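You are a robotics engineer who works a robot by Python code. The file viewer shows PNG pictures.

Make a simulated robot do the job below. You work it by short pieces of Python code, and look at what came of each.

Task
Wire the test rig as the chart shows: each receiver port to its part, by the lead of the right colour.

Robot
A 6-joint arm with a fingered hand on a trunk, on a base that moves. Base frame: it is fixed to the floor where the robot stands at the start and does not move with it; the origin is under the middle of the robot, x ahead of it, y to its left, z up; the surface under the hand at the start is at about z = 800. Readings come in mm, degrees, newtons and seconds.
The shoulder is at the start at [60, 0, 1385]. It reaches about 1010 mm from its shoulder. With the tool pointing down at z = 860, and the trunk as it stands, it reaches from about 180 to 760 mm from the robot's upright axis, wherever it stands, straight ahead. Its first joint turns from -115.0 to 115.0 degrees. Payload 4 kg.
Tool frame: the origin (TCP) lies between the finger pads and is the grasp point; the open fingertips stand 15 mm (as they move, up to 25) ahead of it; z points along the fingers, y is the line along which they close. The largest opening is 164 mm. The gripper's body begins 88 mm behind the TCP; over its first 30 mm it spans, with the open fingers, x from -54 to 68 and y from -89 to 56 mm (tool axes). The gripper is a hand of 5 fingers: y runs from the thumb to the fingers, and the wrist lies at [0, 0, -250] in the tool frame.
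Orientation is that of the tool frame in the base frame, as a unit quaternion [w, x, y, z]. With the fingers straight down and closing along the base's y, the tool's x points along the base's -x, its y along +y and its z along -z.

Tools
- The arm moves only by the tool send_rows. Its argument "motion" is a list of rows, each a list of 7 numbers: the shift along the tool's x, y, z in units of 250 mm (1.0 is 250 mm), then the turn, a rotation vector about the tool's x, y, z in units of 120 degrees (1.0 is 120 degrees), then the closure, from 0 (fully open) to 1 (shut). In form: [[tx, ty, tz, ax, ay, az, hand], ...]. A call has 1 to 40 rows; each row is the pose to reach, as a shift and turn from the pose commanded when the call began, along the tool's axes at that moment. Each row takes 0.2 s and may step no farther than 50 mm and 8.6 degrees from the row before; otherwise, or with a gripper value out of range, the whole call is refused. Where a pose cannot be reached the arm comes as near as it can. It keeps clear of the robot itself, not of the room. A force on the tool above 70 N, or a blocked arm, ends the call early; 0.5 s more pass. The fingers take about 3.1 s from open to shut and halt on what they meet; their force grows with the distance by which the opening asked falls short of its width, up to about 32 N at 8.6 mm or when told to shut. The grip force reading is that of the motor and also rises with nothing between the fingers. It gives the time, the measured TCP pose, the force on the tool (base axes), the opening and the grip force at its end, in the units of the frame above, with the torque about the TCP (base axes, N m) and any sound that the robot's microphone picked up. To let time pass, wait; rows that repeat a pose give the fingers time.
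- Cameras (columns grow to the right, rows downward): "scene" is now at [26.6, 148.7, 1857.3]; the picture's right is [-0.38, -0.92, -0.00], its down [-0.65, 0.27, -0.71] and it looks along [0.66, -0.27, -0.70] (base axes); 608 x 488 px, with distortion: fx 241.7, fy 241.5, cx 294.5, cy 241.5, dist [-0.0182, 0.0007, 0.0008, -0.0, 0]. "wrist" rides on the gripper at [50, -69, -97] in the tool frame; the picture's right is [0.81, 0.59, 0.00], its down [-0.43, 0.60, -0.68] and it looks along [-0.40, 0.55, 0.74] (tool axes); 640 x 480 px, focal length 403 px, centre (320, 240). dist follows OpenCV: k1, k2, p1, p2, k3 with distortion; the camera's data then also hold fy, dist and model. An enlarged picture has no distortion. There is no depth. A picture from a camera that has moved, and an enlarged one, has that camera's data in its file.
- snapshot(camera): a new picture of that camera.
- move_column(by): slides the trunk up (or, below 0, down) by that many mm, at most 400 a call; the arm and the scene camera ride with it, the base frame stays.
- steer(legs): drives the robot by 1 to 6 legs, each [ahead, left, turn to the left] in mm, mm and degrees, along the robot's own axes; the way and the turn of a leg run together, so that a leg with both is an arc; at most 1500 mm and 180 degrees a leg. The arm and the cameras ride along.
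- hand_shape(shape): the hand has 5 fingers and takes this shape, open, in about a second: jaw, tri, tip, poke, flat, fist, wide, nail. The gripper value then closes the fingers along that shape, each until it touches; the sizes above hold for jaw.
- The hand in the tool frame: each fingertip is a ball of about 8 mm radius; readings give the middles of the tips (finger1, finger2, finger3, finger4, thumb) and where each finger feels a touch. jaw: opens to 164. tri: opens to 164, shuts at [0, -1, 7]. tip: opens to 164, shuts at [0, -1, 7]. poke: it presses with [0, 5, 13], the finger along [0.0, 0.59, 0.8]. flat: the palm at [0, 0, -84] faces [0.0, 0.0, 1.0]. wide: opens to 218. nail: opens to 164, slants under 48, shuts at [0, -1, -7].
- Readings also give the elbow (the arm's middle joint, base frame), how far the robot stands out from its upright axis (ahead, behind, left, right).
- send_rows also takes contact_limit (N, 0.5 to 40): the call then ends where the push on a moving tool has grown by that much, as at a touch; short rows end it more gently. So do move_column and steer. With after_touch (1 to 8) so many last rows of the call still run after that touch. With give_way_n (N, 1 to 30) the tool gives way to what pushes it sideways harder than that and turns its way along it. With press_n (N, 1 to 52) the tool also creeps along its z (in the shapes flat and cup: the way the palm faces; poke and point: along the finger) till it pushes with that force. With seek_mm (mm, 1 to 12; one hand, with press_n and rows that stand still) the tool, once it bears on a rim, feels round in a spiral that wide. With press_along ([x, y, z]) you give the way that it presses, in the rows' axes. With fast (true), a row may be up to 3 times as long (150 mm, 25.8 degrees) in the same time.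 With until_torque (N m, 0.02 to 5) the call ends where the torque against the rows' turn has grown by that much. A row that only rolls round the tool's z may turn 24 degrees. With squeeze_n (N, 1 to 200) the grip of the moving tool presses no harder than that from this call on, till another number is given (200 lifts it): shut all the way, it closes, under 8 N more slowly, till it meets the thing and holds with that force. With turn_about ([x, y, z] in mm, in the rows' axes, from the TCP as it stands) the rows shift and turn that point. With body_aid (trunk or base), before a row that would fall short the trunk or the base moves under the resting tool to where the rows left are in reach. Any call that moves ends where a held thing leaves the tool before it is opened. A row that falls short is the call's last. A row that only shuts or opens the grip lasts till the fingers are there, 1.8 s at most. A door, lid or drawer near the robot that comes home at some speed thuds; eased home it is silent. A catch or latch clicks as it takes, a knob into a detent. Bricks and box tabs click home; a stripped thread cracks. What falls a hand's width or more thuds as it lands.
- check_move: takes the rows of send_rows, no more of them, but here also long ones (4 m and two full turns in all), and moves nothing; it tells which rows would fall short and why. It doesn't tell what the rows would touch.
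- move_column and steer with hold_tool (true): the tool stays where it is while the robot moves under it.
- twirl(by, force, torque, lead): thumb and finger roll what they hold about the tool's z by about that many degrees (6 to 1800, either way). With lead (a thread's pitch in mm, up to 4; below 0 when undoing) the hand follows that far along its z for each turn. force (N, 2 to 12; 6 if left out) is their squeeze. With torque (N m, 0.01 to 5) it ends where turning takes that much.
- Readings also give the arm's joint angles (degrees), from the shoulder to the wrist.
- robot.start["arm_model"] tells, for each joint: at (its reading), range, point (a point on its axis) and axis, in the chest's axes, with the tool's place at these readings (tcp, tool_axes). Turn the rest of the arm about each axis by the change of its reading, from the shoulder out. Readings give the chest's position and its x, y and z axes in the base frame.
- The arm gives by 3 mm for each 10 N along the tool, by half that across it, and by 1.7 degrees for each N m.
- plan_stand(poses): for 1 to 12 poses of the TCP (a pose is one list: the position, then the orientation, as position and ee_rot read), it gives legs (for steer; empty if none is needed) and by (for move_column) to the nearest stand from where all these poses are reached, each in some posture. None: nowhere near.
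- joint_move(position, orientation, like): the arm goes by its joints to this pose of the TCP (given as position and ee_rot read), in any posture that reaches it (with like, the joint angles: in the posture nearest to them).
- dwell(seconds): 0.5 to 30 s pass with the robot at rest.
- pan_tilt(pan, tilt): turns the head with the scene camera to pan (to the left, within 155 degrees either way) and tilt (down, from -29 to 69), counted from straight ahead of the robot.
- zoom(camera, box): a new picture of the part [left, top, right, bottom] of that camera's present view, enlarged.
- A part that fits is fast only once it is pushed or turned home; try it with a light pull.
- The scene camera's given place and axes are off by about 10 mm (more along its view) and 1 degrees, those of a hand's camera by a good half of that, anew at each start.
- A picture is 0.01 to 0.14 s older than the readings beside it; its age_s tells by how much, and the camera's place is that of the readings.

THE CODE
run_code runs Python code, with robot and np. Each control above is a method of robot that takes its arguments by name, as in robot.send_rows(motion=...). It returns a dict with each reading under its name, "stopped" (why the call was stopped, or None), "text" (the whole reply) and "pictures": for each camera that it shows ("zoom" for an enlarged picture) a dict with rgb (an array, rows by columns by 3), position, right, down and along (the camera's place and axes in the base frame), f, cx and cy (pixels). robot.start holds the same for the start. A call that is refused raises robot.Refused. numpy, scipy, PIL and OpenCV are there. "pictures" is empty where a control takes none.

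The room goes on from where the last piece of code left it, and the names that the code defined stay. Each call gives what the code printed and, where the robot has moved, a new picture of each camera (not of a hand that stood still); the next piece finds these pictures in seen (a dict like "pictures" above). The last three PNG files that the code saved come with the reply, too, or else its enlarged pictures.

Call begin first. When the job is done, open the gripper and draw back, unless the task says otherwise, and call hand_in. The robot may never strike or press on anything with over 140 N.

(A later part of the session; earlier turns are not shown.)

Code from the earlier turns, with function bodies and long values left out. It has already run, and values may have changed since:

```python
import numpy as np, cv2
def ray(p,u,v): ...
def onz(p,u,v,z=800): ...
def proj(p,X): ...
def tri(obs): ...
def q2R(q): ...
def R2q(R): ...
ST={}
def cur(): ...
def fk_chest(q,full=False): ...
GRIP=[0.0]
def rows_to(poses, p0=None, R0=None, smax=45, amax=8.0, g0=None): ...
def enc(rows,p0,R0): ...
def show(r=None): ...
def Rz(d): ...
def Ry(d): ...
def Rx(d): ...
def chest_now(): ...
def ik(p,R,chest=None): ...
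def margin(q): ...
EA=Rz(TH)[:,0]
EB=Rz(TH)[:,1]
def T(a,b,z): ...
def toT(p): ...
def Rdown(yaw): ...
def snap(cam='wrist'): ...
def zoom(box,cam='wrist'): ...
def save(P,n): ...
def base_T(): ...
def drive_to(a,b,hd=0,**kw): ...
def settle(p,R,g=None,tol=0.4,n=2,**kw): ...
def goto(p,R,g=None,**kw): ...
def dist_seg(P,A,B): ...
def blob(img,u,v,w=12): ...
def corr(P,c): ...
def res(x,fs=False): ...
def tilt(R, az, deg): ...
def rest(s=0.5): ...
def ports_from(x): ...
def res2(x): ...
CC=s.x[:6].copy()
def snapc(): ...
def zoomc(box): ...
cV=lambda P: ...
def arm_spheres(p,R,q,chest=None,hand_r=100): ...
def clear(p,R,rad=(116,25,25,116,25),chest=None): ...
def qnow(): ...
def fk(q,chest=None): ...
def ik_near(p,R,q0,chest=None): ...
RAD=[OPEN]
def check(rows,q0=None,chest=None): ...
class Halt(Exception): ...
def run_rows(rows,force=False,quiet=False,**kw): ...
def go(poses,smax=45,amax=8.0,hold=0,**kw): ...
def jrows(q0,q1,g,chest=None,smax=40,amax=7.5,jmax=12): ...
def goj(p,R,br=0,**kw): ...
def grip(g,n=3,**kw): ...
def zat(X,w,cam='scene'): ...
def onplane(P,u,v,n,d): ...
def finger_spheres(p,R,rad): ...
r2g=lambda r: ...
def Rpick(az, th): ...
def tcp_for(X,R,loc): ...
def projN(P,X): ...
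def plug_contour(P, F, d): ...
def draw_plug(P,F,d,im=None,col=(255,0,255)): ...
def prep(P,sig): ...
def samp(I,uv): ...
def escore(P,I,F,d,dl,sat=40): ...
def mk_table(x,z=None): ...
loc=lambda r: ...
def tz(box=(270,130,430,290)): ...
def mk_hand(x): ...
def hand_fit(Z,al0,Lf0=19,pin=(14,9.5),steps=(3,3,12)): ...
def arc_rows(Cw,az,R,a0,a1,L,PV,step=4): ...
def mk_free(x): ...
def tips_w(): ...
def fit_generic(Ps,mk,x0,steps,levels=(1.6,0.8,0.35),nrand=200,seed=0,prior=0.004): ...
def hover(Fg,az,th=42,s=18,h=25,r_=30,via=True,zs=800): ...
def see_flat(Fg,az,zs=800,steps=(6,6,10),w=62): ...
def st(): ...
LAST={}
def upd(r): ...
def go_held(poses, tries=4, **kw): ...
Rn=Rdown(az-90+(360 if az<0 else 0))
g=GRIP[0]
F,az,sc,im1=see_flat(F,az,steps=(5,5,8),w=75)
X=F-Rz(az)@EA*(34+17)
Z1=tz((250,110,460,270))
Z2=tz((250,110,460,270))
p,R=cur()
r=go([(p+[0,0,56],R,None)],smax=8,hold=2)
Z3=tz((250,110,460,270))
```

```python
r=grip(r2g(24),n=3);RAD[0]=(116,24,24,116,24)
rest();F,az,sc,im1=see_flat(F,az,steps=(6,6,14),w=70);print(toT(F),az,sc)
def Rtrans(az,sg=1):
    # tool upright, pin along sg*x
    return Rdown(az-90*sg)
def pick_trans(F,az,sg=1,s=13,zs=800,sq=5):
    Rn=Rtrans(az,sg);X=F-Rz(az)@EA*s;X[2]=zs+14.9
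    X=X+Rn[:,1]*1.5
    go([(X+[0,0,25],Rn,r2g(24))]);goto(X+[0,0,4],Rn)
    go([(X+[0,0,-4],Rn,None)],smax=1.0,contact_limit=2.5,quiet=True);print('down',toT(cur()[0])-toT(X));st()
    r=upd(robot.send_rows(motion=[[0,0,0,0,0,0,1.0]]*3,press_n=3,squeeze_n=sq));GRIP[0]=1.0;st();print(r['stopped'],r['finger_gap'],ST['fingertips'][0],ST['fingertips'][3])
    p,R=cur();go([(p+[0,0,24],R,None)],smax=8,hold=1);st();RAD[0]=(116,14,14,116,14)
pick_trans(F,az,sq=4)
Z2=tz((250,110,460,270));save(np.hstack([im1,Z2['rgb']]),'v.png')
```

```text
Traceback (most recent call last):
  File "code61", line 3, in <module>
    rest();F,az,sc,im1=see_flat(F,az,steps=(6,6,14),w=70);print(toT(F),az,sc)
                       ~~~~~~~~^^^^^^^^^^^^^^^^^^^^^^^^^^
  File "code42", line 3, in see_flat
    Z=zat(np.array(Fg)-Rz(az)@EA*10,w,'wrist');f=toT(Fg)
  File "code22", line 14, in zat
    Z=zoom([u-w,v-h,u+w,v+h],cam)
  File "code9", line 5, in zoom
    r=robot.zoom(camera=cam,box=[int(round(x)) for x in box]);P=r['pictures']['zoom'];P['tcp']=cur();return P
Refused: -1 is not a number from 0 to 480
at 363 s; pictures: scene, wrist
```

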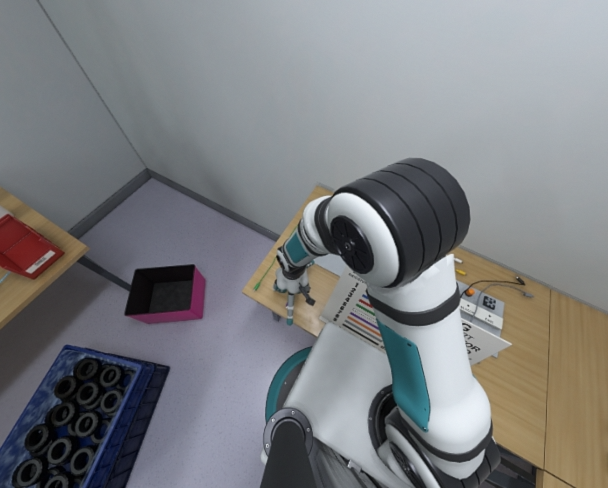

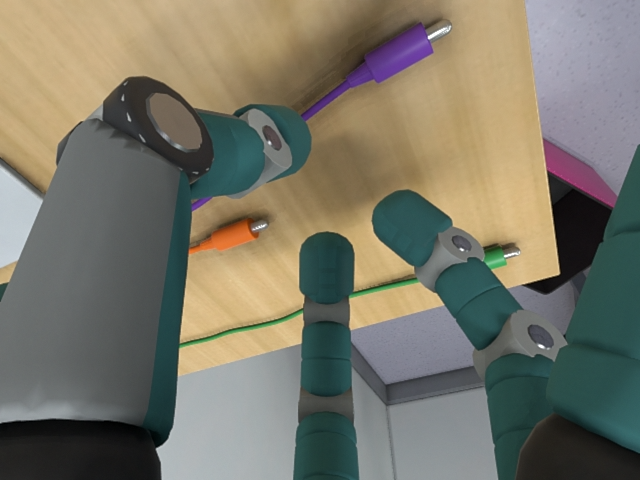

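```python
def zat(X,w,cam='scene'):
    S=snap(cam)
    if cam=='wrist': S=corr(S,CC)
    H,W_=S['rgb'].shape[:2]
    u,v=proj(S,X);h=w*H/W_
    u=np.clip(u,w,W_-w);v=np.clip(v,h,H-h)
    Z=zoom([u-w,v-h,u+w,v+h],cam)
    return corr(Z,CC) if cam=='wrist' else Z
F,az,sc,im1=see_flat(F,az,steps=(6,6,14),w=70);print(toT(F),az,sc)
def Rtrans(az,sg=1):
    # tool upright, pin along sg*x
    return Rdown(az-90*sg)
def pick_trans(F,az,sg=1,s=13,zs=800,sq=5):
    Rn=Rtrans(az,sg);X=F-Rz(az)@EA*s;X[2]=zs+14.9
    X=X+Rn[:,1]*1.5
    go([(X+[0,0,25],Rn,r2g(24))]);goto(X+[0,0,4],Rn)
    go([(X+[0,0,-4],Rn,None)],smax=1.0,contact_limit=2.5,quiet=True);print('down',toT(cur()[0])-toT(X));st()
    r=upd(robot.send_rows(motion=[[0,0,0,0,0,0,1.0]]*3,press_n=3,squeeze_n=sq));GRIP[0]=1.0;st();print(r['stopped'],r['finger_gap'],ST['fingertips'][0],ST['fingertips'][3])
    p,R=cur();go([(p+[0,0,24],R,None)],smax=8,hold=1);st();RAD[0]=(116,14,14,116,14)
pick_trans(F,az,sq=4)
Z2=tz((250,110,460,270));save(np.hstack([im1,Z2['rgb']]),'v.png')
```

```text
[439.89 506.05 806.  ] -175.01657920110614 0.5869201484892
down [-1.77 -0.36 -0.1 ]
tips [[13.9, 19.0, 5.8], [-15.0, 19.4, 6.4], [0.5, -24.9, 5.8]] touch None F [-0.2, 0.5, 1.3] ff 0.0
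tips [[7.4, 10.9, 6.4], [-8.3, 12.1, 5.7], [0.1, -11.4, 5.5]] touch [None, [7.6, 5.9, 9.8], [-7.7, 5.9, 8.0], None, [-1.0, -7.4, 9.1]] F [-0.44, -0.11, 2.33] ff 3.9
None 11.5 [101.3, -32.9, -1.8] [-100.6, -33.4, -1.3]
tips [[7.4, 10.9, 6.4], [-7.8, 11.5, 7.4], [0.1, -11.4, 5.5]] touch [None, [8.1, 4.5, 8.0], [-8.0, 4.9, 8.3], None, [-0.1, -6.6, 7.9]] F [-0.3, -0.2, -1.3] ff 3.8
at 371 s; pictures: scene, wrist, v.png
```

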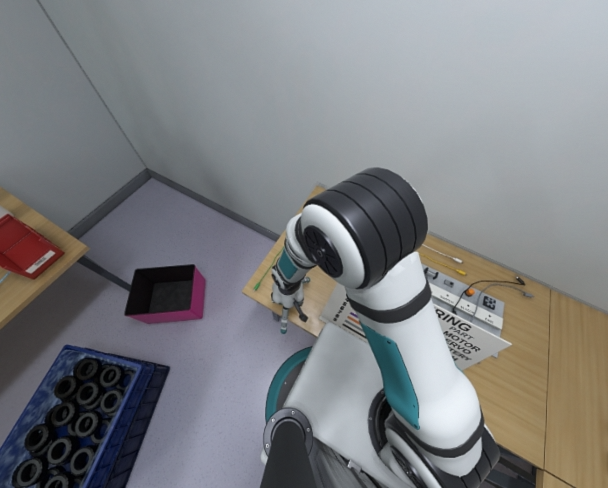

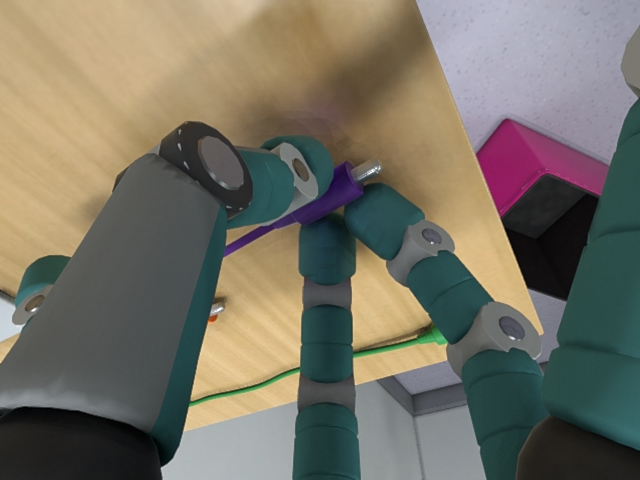

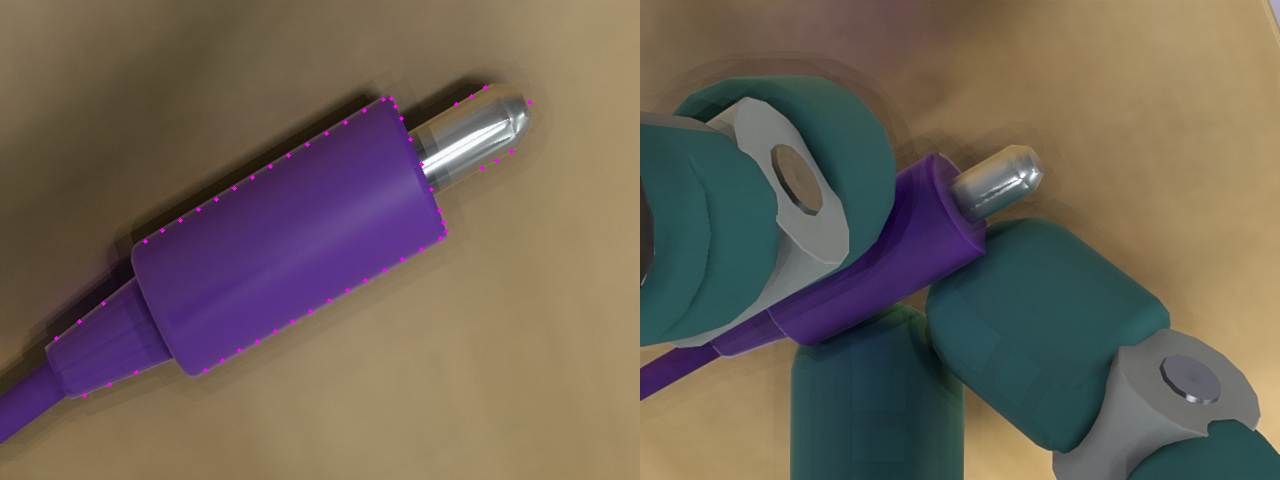

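```python
W=snapc();print(toT(onz(W,420,0,800)),toT(onz(W,538,325,800)))
RC=np.array([0,0,6.])
Re=tilt(Rdown(108.3),0,8)
r=go([(tcp_for(T(389.5,505,825),Re,RC),Re,None)],smax=25,hold=1)
r=goto(tcp_for(T(389.5,505,812),Re,RC),Re);show()
ims=[]
for z_ in (804,800,796,792):
    r=go([(tcp_for(T(389.5,505,z_),Re,RC),Re,None)],smax=1.5,hold=2,contact_limit=6);st()
    ims.append(tz((250,110,460,270))['rgb'])
    if r['stopped']: break
save(np.vstack([np.hstack(ims[:2]),np.hstack(ims[2:])]) if len(ims)==4 else np.hstack(ims),'v.png')
```

```text
[402.69 480.68 800.  ] [404.53 671.29 800.  ]
{'t': 374.6, 'position': [542.9, 335.1, 819.6], 'wrist_force': [-0.1, 0.1, 0.8], 'finger_gap': 10.6, 'finger_force': 4.0, 'joint angles': [-78.6, 43.6, 0.0, 129.0, -53.2, 10.0, 23.4]}
tips [[8.9, 10.1, 5.9], [-7.4, 11.5, 6.0], [0.0, -12.1, 6.4]] touch [None, [6.8, 3.9, 9.5], [-9.4, 4.5, 6.8], None, [-0.6, -6.4, 9.1]] F [-1.75, 0.59, 3.07] ff 3.7
tips [[6.8, 10.6, 6.1], [-9.2, 12.2, 6.8], [0.4, -9.8, 6.5]] touch [None, [5.4, 5.7, 10.7], [-9.3, 5.8, 5.6], None, [-1.9, -5.7, 7.9]] F [-2.2, 1.35, 0.78] ff 4.2
tips [[6.8, 9.1, 6.8], [-9.2, 12.2, 6.8], [0.4, -9.8, 6.5]] touch [None, [2.8, 4.1, 10.6], [-7.6, 6.2, 7.1], None, [-1.7, -5.1, 9.0]] F [-2.09, 0.79, 0.89] ff 3.4
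tips [[6.5, 8.8, 4.8], [-8.2, 11.5, 6.1], [0.4, -9.8, 6.5]] touch [None, None, [-10.1, 10.7, 3.9], None, [-2.4, -4.8, 7.5]] F [-1.45, 0.52, 0.55] ff 2.7
at 381 s; pictures: scene, wrist, v.png
```

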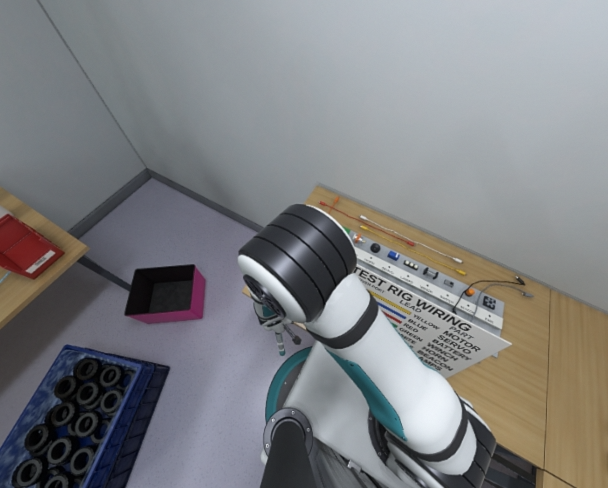

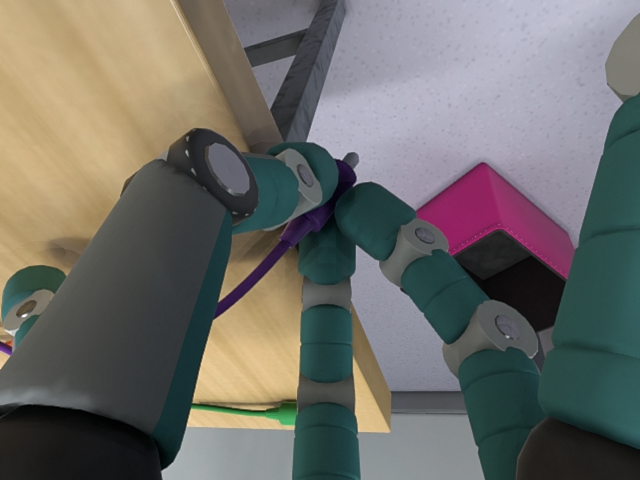

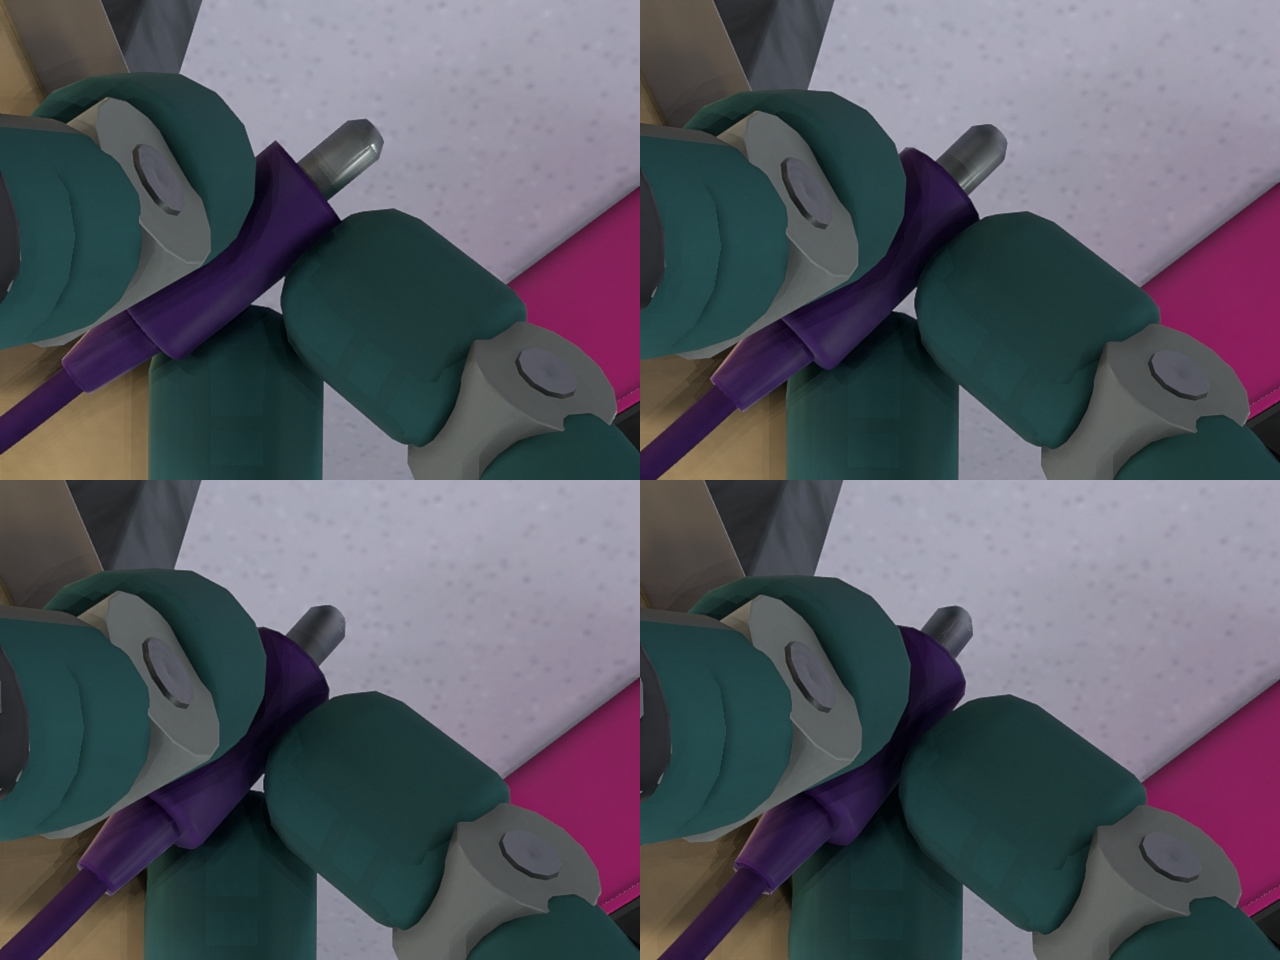

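```python
def mk_t(x):
    # face position (3), pitch from +x toward +z, yaw toward +y
    ph,ya=np.radians(x[3:5]);return np.array(x[:3]),np.array([np.cos(ph)*np.cos(ya),np.sin(ya),np.sin(ph)*np.cos(ya)])
def mk_ring(x):
    # axis passes (x0,y0) at tip level; s = distance to the face
    ph,ya=np.radians(x[3:5]);d=np.array([np.cos(ph)*np.cos(ya),np.sin(ya),np.sin(ph)*np.cos(ya)])
    n=np.array([-np.sin(ph),0,np.cos(ph)])
    return np.array([0,x[1],6.])+n*x[0]+d*x[2],d
def ring_fit(Z,ph0,s0=13,steps=(4,1.5,4,20,8)):
    x,sc=fit_generic([Z],mk_ring,[1,0,s0,ph0,0],steps,nrand=800,prior=0.006)
    print('e %.1f y %.1f s %.1f pitch %.1f yaw %.1f score %.2f'%(*x,sc));return x,draw_plug(Z,*mk_ring(x))
Z1=tz((250,110,460,270));x,im1=ring_fit(Z1,45)
r=go([(tcp_for(T(387,505,800),Re,RC),Re,None),(tcp_for(T(395,505,835),Re,RC),Re,None),(tcp_for(T(450,505,835),Re,RC),Re,None)],smax=15,hold=2);st()
Z2=tz((250,110,460,270));x,im2=ring_fit(Z2,50)
save(np.hstack([im1,im2]),'v.png')
```

```text
e 2.5 y -0.6 s 13.7 pitch 52.0 yaw 5.0 score 0.30
tips [[6.5, 8.8, 4.8], [-8.2, 11.5, 6.1], [0.4, -9.8, 6.5]] touch [None, None, [-5.3, 7.2, 6.2], None, [-2.0, -5.2, 6.9]] F [0.19, -0.26, -0.08] ff 2.8
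e 3.5 y -0.3 s 13.4 pitch 40.9 yaw -1.2 score 0.28
at 384 s; pictures: scene, wrist, v.png
```

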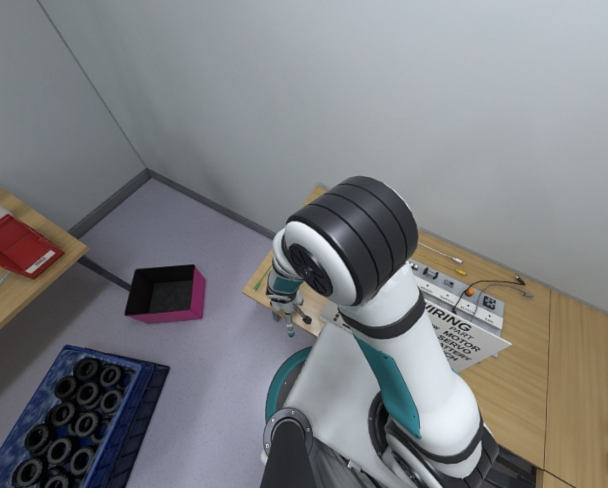

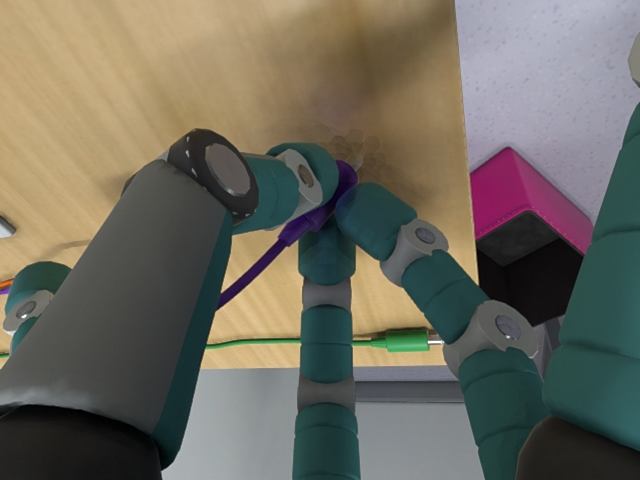

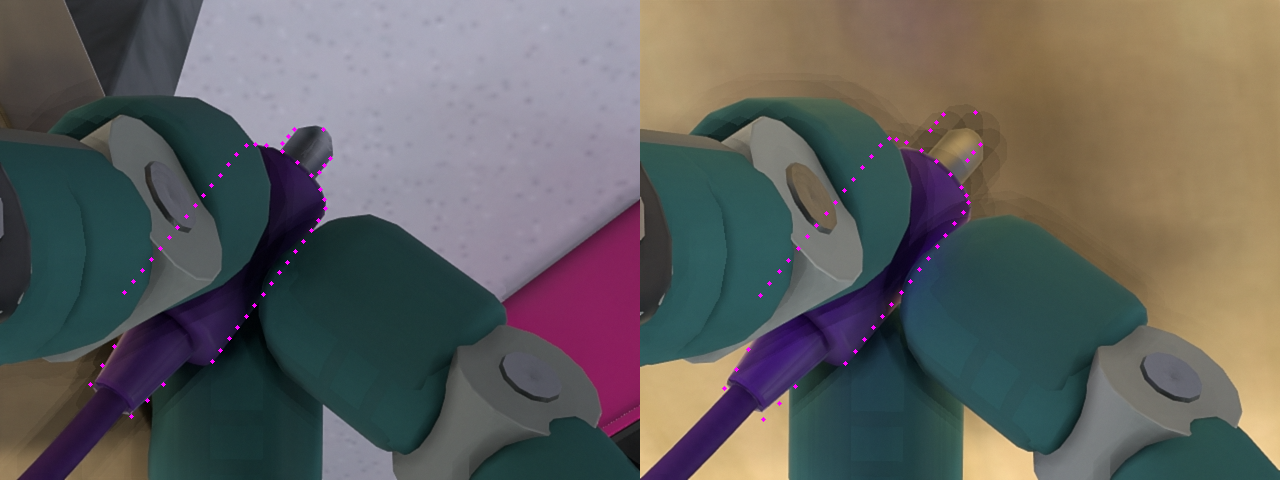

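```python
r=upd(robot.send_rows(motion=[[0,0,0,0,0,0,1.0]]*5,squeeze_n=12));st();print(r['stopped'],r['finger_gap'])
Z1=tz((250,110,460,270));x,im1=ring_fit(Z1,52)
rest(3);st()
Z2=tz((250,110,460,270));x,im2=ring_fit(Z2,x[3])
save(np.hstack([im1,im2]),'v.png')
```

```text
tips [[5.9, 7.5, 4.4], [-8.4, 10.3, 5.9], [-0.3, -7.8, 5.4]] touch [None, [0.6, 5.4, 6.8], [-6.3, 6.5, 5.7], None, [-1.9, -5.1, 6.4]] F [0.08, -0.14, -0.41] ff 7.9
None 7.6
e 0.8 y 0.2 s 13.0 pitch 61.3 yaw -3.1 score 0.22
tips [[5.0, 7.7, 4.8], [-8.4, 10.3, 5.9], [-0.3, -7.8, 5.4]] touch [None, [-0.5, 5.7, 6.9], [-6.2, 7.1, 7.4], None, [-2.6, -4.3, 6.4]] F [0.04, -0.02, -0.01] ff 8.5
e 1.2 y 0.4 s 12.7 pitch 57.4 yaw -5.3 score 0.22
at 389 s; pictures: scene, wrist, v.png
```

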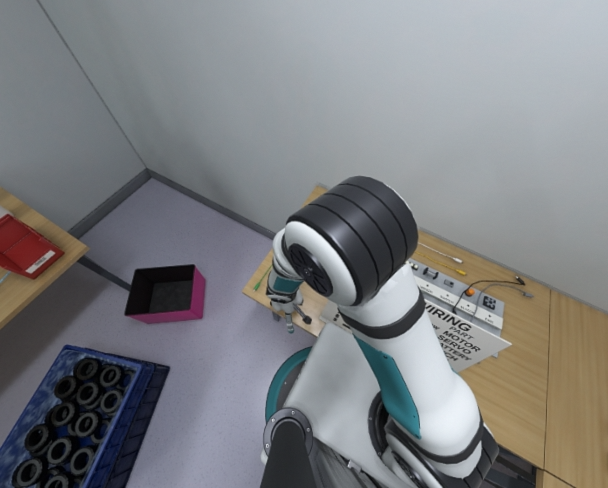

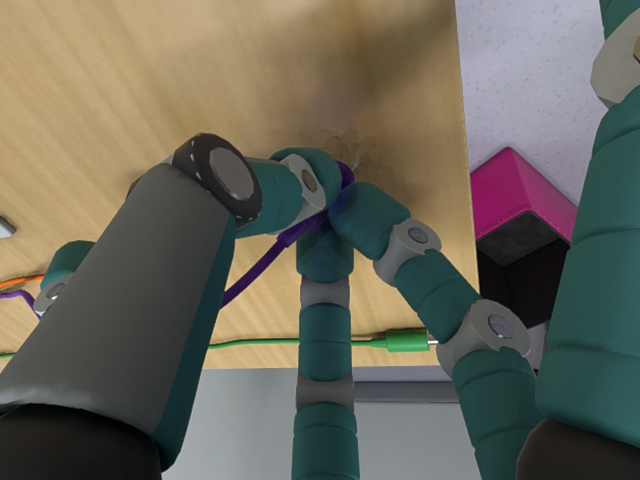

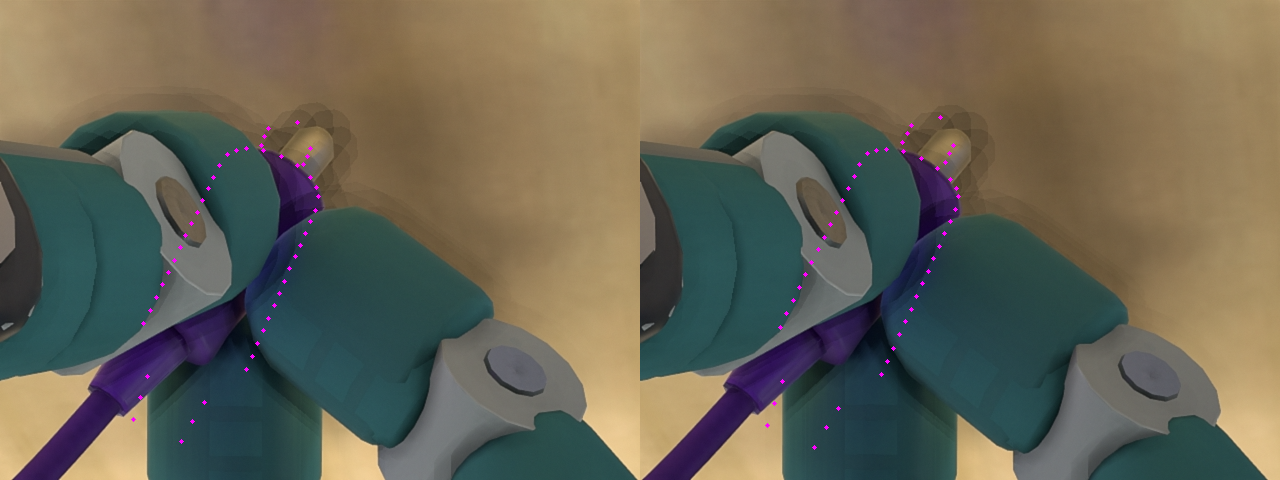

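```python
r=upd(robot.send_rows(motion=[[0,0,0,0,0,0,1.0]]*4,squeeze_n=4));st();print(r['stopped'],r['finger_gap'])
Rw=Rdown(188);PVr=np.array([-3.5,0,7.]);L=22.5
Cw=T(500,685.5,796)
rows=arc_rows(Cw+EB*5,-90,Rw,38,38,L,PVr)[:1]
r=go([(tcp_for(T(470,600,850),Rdown(150),PVr),Rdown(150),None),(rows[0][0]+[0,0,20],Rw,None)],smax=25,hold=1);st()
r=goto(rows[0][0],Rw);st();show()
Z1=tz((250,110,460,270));x,im1=ring_fit(Z1,52,13.5,steps=(3,1.5,3,8,6))
r=go([(rows[0][0]-EB*9,Rw,None)],smax=1,contact_limit=1.2);st();print(toT(cur()[0]+cur()[1]@PVr))
Z2=tz((250,110,460,270));x,im2=ring_fit(Z2,55,13.5,steps=(3,1.5,3,8,6))
save(np.hstack([im1,im2]),'v.png')
```

```text
tips [[7.0, 7.5, 4.4], [-7.6, 10.4, 6.0], [-0.5, -9.1, 6.1]] touch [None, None, [-5.5, 6.6, 6.9], None, [-1.5, -4.6, 7.1]] F [0.18, -0.18, -0.1] ff 3.5
None 7.8
tips [[6.1, 7.3, 5.5], [-8.2, 11.1, 6.7], [-0.4, -8.1, 5.7]] touch [None, None, [-6.2, 7.8, 6.6], None, [-3.3, -4.5, 8.4]] F [-0.1, -0.4, 0.0] ff 2.9
tips [[6.1, 7.3, 5.5], [-8.2, 11.1, 6.7], [-0.4, -8.1, 5.7]] touch [None, None, [-5.0, 7.4, 7.1], None, [-3.6, -3.8, 7.6]] F [0.6, 0.2, -0.1] ff 3.3
{'t': 395.7, 'position': [714.3, 481.3, 821.1], 'wrist_force': [0.6, 0.2, -0.1], 'finger_gap': 6.0, 'finger_force': 3.3, 'joint angles': [-68.3, 59.4, 0.0, 85.2, 0.6, 35.2, -119.9]}
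e 0.8 y 0.1 s 13.3 pitch 62.1 yaw -7.1 score 0.20
stop: stopped in row 10: the held thing left the tool; the commanded pose is now the measured one
tips [[5.9, 5.9, 7.7], [-7.1, 8.2, 8.1], [-0.2, -5.7, 7.8]] touch None F [0.2, 0.4, 0.3] ff 2.7
[500.88 695.04 814.8 ]
e 3.0 y -0.8 s 15.2 pitch 54.7 yaw -4.6 score 0.21
at 398 s; pictures: scene, wrist, v.png
```

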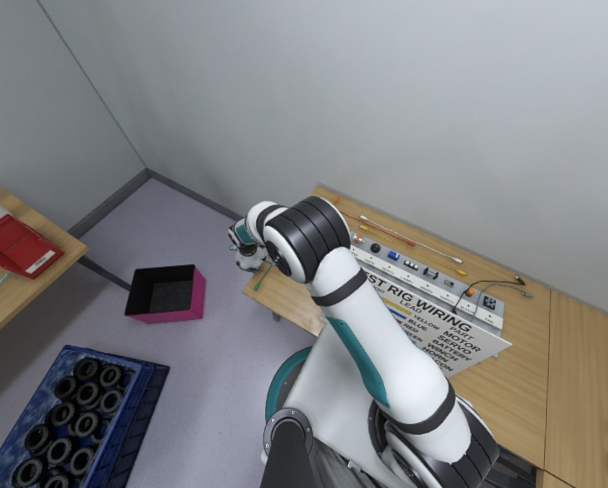

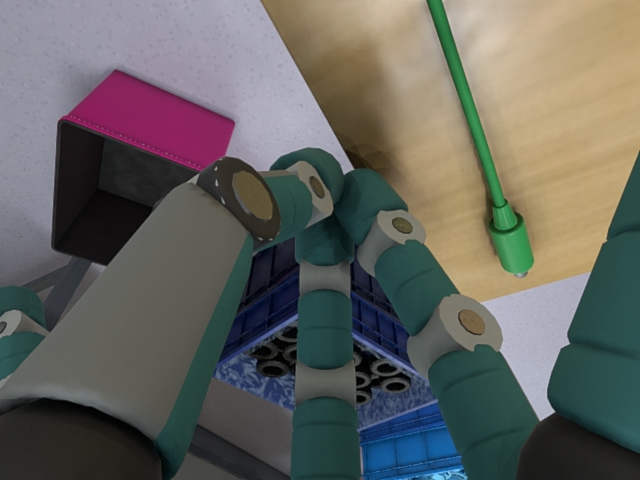

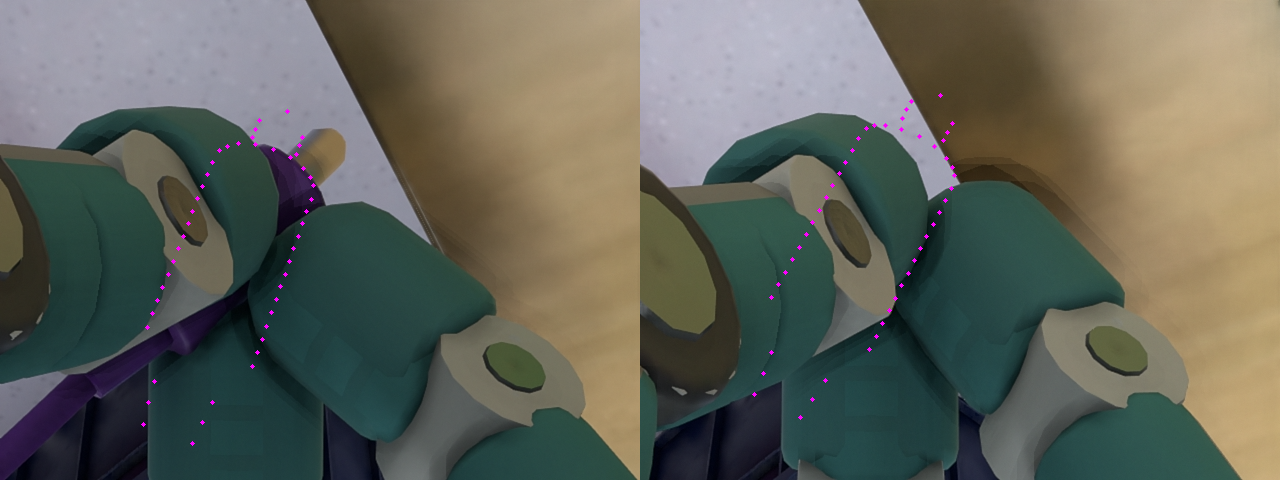

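```python
p,R=cur()
r=go([(p+[0,0,90],R,r2g(40))],hold=6);RAD[0]=(116,40,40,116,40)
r=go([(T(600,600,980),Rdown(126),0)],hold=8);RAD[0]=(116,90,90,116,90)
W=snapc()
Zs=zat(T(650,640,790),60)
```

```text
at 406 s; pictures: scene, wrist, 427_zoom.png
```

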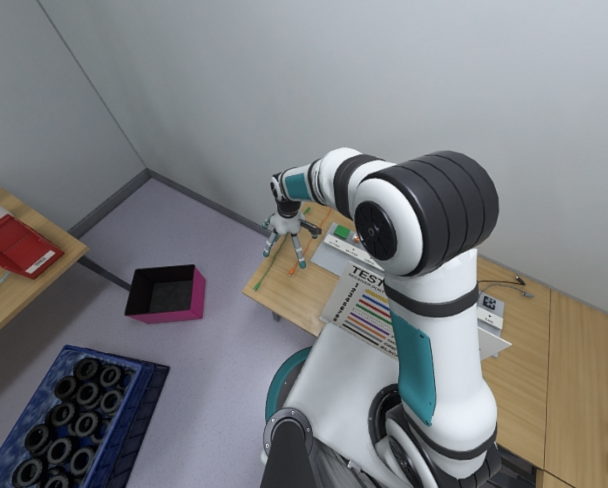

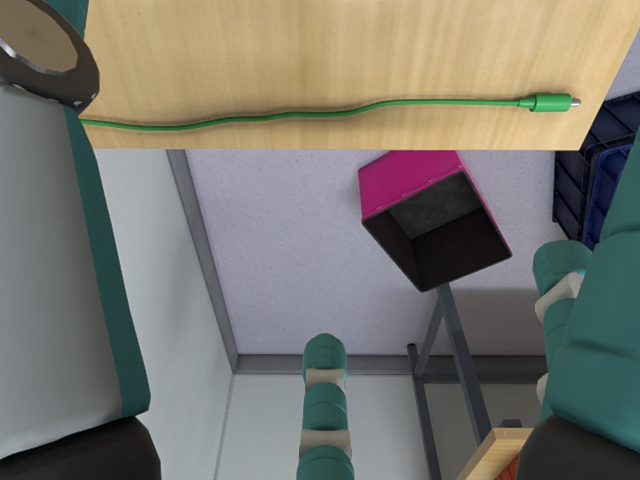

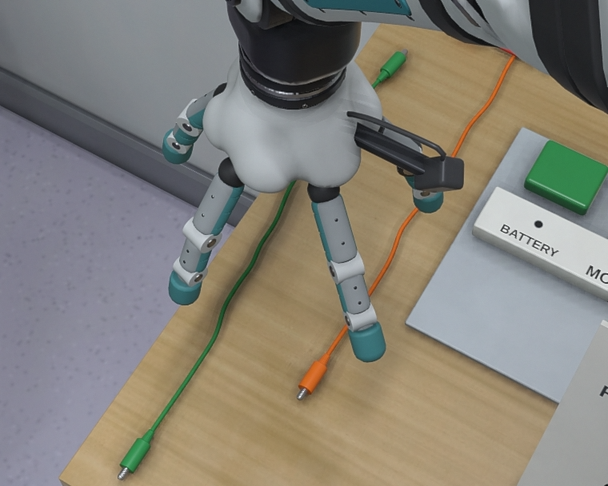

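```python
r=go([(T(560,720,960),Rdown(60),0),(T(500,800,930),tilt(Rdown(-30),90,20),0)],hold=3);rest()
W=snapc();show()
```

```text
{'t': 411.8, 'position': [747.8, 574.6, 931.6], 'wrist_force': [-0.5, -0.6, 0.2], 'finger_gap': 163.4, 'finger_force': 0.1, 'joint angles': [-69.2, 49.6, 0.0, 86.8, 16.0, 25.2, 85.8]}
at 412 s; pictures: scene, wrist
```

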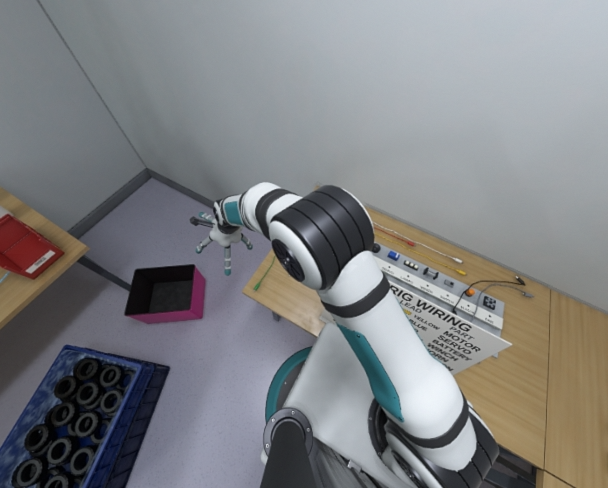

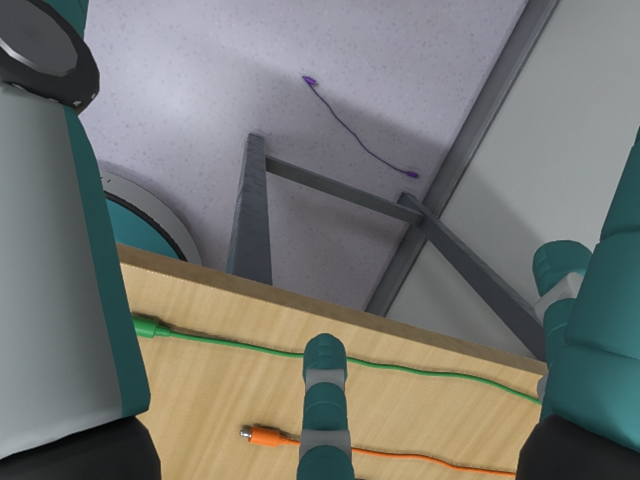

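```python
for n,(u,v,z) in dict(p1=(310,81,6),p2=(412,174,6),leg1=(256,135,0),leg2=(406,193,0),skirt=(420,200,0),skirt2=(525,0,0)).items(): print(n,toT(onz(W,u,v,z)))
Wfloor=W
Z=zoomc([270,45,360,112])
S=snap('scene')
for n,(u,v,z) in dict(bin1=(141,321,0),bin2=(203,318,0),bintop1=(125,316,280),bintop2=(195,266,280),crate1=(170,366,0),crate2=(140,470,0),crate3=(66,346,300),corner=(148,176,0)).items(): print(n,toT(onz(S,u,v,z)))
```

```text
p1 [598.61 826.05   6.  ]
p2 [952.17 712.87   6.  ]
leg1 [520.7  655.62   0.  ]
leg2 [965.05 656.99   0.  ]
skirt [1014.42  652.89    0.  ]
skirt2 [1013.33 1194.76    0.  ]
bin1 [   0.52 1445.49    0.  ]
bin2 [ 231.06 1094.01    0.  ]
bintop1 [  10.95 1368.98  280.  ]
bintop2 [ 452.91 1232.52  280.  ]
crate1 [ -99.9  1078.04    0.  ]
crate2 [-547.09  862.75    0.  ]
crate3 [-259.06 1504.93  300.  ]
corner [ 982.45 2435.43    0.  ]
at 412 s; pictures: 434_zoom.png
```

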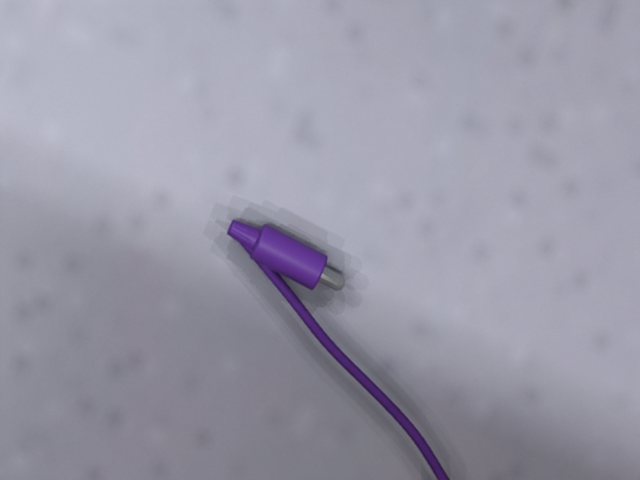

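```python
r=go([(T(620,620,960),Rdown(0),r2g(30)),(T(760,400,950),Rdown(10),None),(T(760,-60,930),Rdown(10),None)],hold=2);RAD[0]=(116,30,30,116,30)
r=upd(robot.pan_tilt(pan=-30,tilt=50))
r=goto(T(690,-130,880),Rdown(100));rest();show()
Za=zat(T(715,-90,818),70,'wrist');Wa=snapc()
Rg=Rpick(180,25)
r=goto(tcp_for(T(712,-90,850),Rg,loc(30)),Rg);rest();show()
Zb=zat(T(715,-90,818),70,'wrist')
save(np.hstack([Za['rgb'],Zb['rgb']]),'v.png')
```

```text
{'t': 423.6, 'position': [602.4, -364.0, 880.1], 'wrist_force': [0.5, -0.4, 0.0], 'finger_gap': 44.7, 'finger_force': 0.0, 'joint angles': [34.5, 42.3, 0.0, 109.7, -0.5, 27.7, -133.7]}
{'t': 428.8, 'position': [617.3, -327.7, 866.1], 'wrist_force': [-0.6, 0.0, -0.5], 'finger_gap': 44.7, 'finger_force': 0.1, 'joint angles': [25.2, 54.4, 0.0, 92.0, -12.3, 57.1, -16.4]}
at 429 s; pictures: scene, wrist, v.png
```

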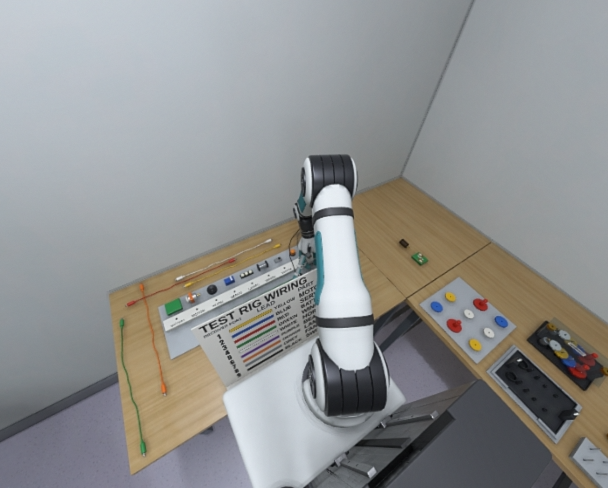

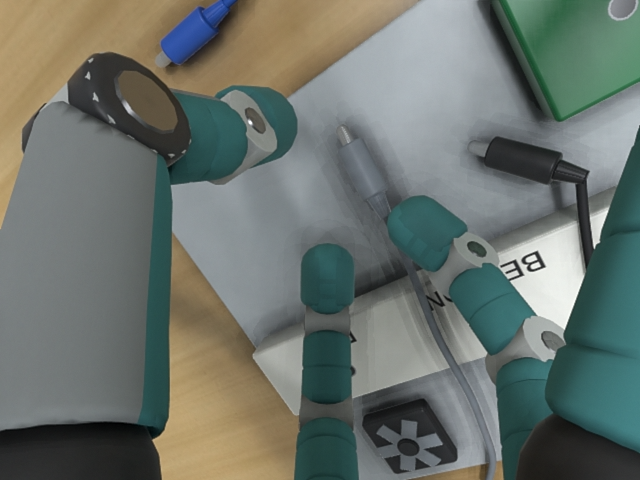

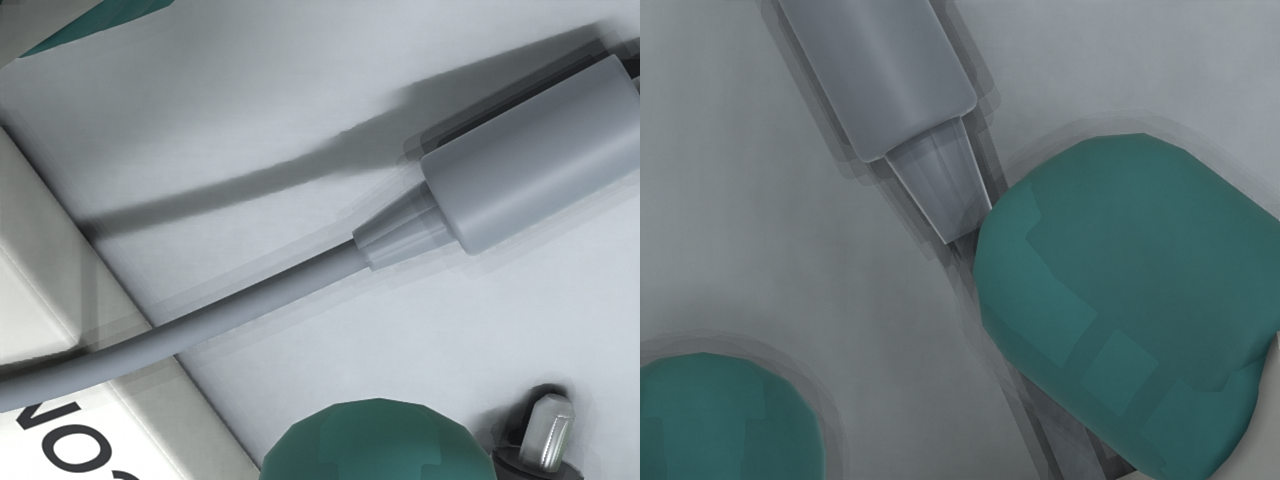

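```python
Wb=corr(seen['wrist'],CC)
J,e=tri([(Za,363,252),(Zb,970-640,228)]);print('joint',toT(J),e)
Br,e=tri([(Za,444,205),(Zb,923-640,130)]);print('rear',toT(Br),e)
print('tip',toT(onz(Wb,342,126,808)))
print('cable at edge',toT(onz(Za,90,367,826.4)),'edge',toT(onz(Za,0,225,824)),toT(onz(Za,170,470,824)),'foot',toT(onz(Za,0,120,804)),toT(onz(Za,260,460,804)),toT(onz(Za,260,460,806)))
```

```text
joint [712.31 -87.83 820.23] [np.float64(1.287266761267247), np.float64(1.2872667612674409)]
rear [702.58 -87.77 817.14] [np.float64(1.3571254391676513), np.float64(1.3571254391674716)]
tip [672.12 -87.94 808.  ]
cable at edge [743.54 -90.66 826.4 ] edge [ 742.9  -110.55  824.  ] [744.99 -70.44 824.  ] foot [ 745.82 -111.5   804.  ] [744.66 -49.87 804.  ] [743.64 -51.62 806.  ]
at 429 s; pictures: none, as the robot has not moved
```

```python
Rg=Rpick(180,19);X=T(710.5,-88.2,813.6)
r=goto(tcp_for(X+[0,0,16],Rg,loc(27)),Rg,r2g(27));RAD[0]=(116,27,27,116,27)
r=go([(tcp_for(X-[0,0,2],Rg,loc(27)),Rg,None)],smax=2,contact_limit=2);st();print(tips_w()[[1,2,4]])
p,R=cur();X=p+R@loc(27);print(toT(X))
Z1=tz((250,110,460,270))
rows=[(tcp_for(X+[0,0,0.3],Rg,loc(r_)),Rg,r2g(r_)) for r_ in np.arange(25.5,17.9,-1.5)]
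r=run_rows(rows+[rows[-1]]*2,squeeze_n=4);st()
Z2=tz((250,110,460,270));save(np.hstack([Z1['rgb'],Z2['rgb']]),'v.png')
```

```text
stop: stopped in row 10: the force on the tool changed by as much as was asked; the commanded pose now lies on the row's line, as far along as the tool got
tips [[15.5, 22.3, 6.2], [-15.5, 22.4, 6.2], [0.2, -27.8, 7.5]] touch [None, None, [-11.4, 23.0, 15.6], None, None] F [0.0, 1.0, 0.7] ff 0.0
[[ 711.18  -71.84  814.87]
 [ 711.27 -102.84  814.82]
 [ 663.39  -87.15  829.98]]
[710.71 -87.34 814.92]
tips [[11.0, 14.8, 4.4], [-9.8, 12.7, 6.2], [-0.3, -14.3, 5.1]] touch [None, [4.6, 13.6, 4.2], [-3.8, 11.4, 5.8], None, [0.0, -14.0, 12.8]] F [-0.13, -0.13, 0.38] ff 3.8
at 436 s; pictures: scene, wrist, v.png
```

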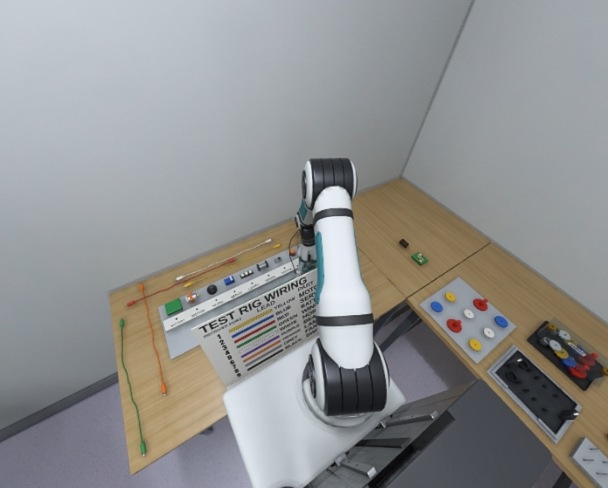

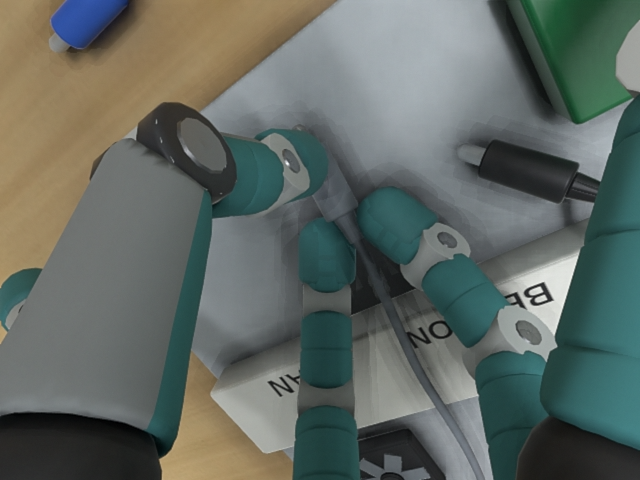

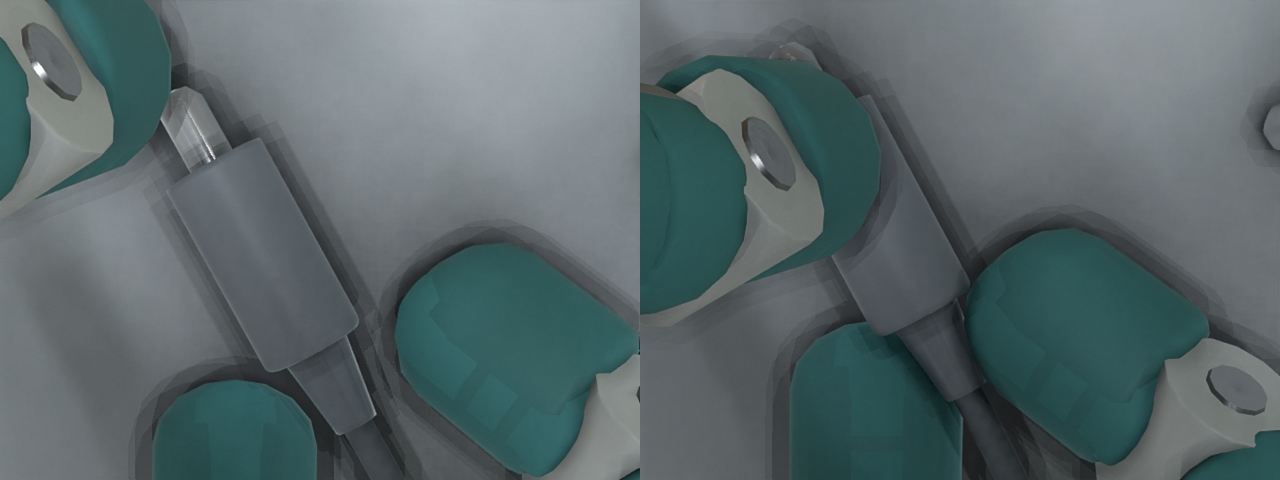

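```python
PVl=np.array([0,12,5.5]);p,R=cur();Xp=p+R@PVl
ims=[]
for dz,th in ((7,19),(16,15),(30,5)):
    Rg=Rpick(180,th)
    try: r=go([(tcp_for(Xp+[0,0,dz]-EA*dz*0.2,Rg,PVl),Rg,None)] if GRIP[0]==1 else [(cur()[0],cur()[1],1.0),(tcp_for(Xp+[0,0,dz]-EA*dz*0.2,Rg,PVl),Rg,1.0)],smax=4,hold=1)
    except Halt as e: print(e)
    GRIP[0]=1.0;st();ims.append(tz((250,110,460,270))['rgb'])
save(np.hstack(ims),'v.png')
```

```text
tips [[11.2, 13.4, 4.8], [-8.9, 13.4, 6.9], [-0.6, -13.4, 4.9]] touch [None, [3.4, 12.5, 3.9], [-2.7, 10.4, 5.6], None, None] F [0.0, 0.0, 0.3] ff 3.1
tips [[11.2, 13.4, 4.8], [-9.5, 12.1, 4.3], [-0.6, -13.4, 4.9]] touch [None, [3.9, 11.9, 4.1], [-1.8, 10.7, 4.2], None, None] F [0.9, -0.1, -0.1] ff 3.6
tips [[11.2, 13.4, 4.8], [-9.5, 12.1, 4.3], [-0.6, -13.4, 4.9]] touch [None, [3.8, 12.0, 3.7], [-2.2, 10.9, 4.7], None, None] F [0.3, -0.1, -0.1] ff 3.4
at 439 s; pictures: scene, wrist, v.png
```

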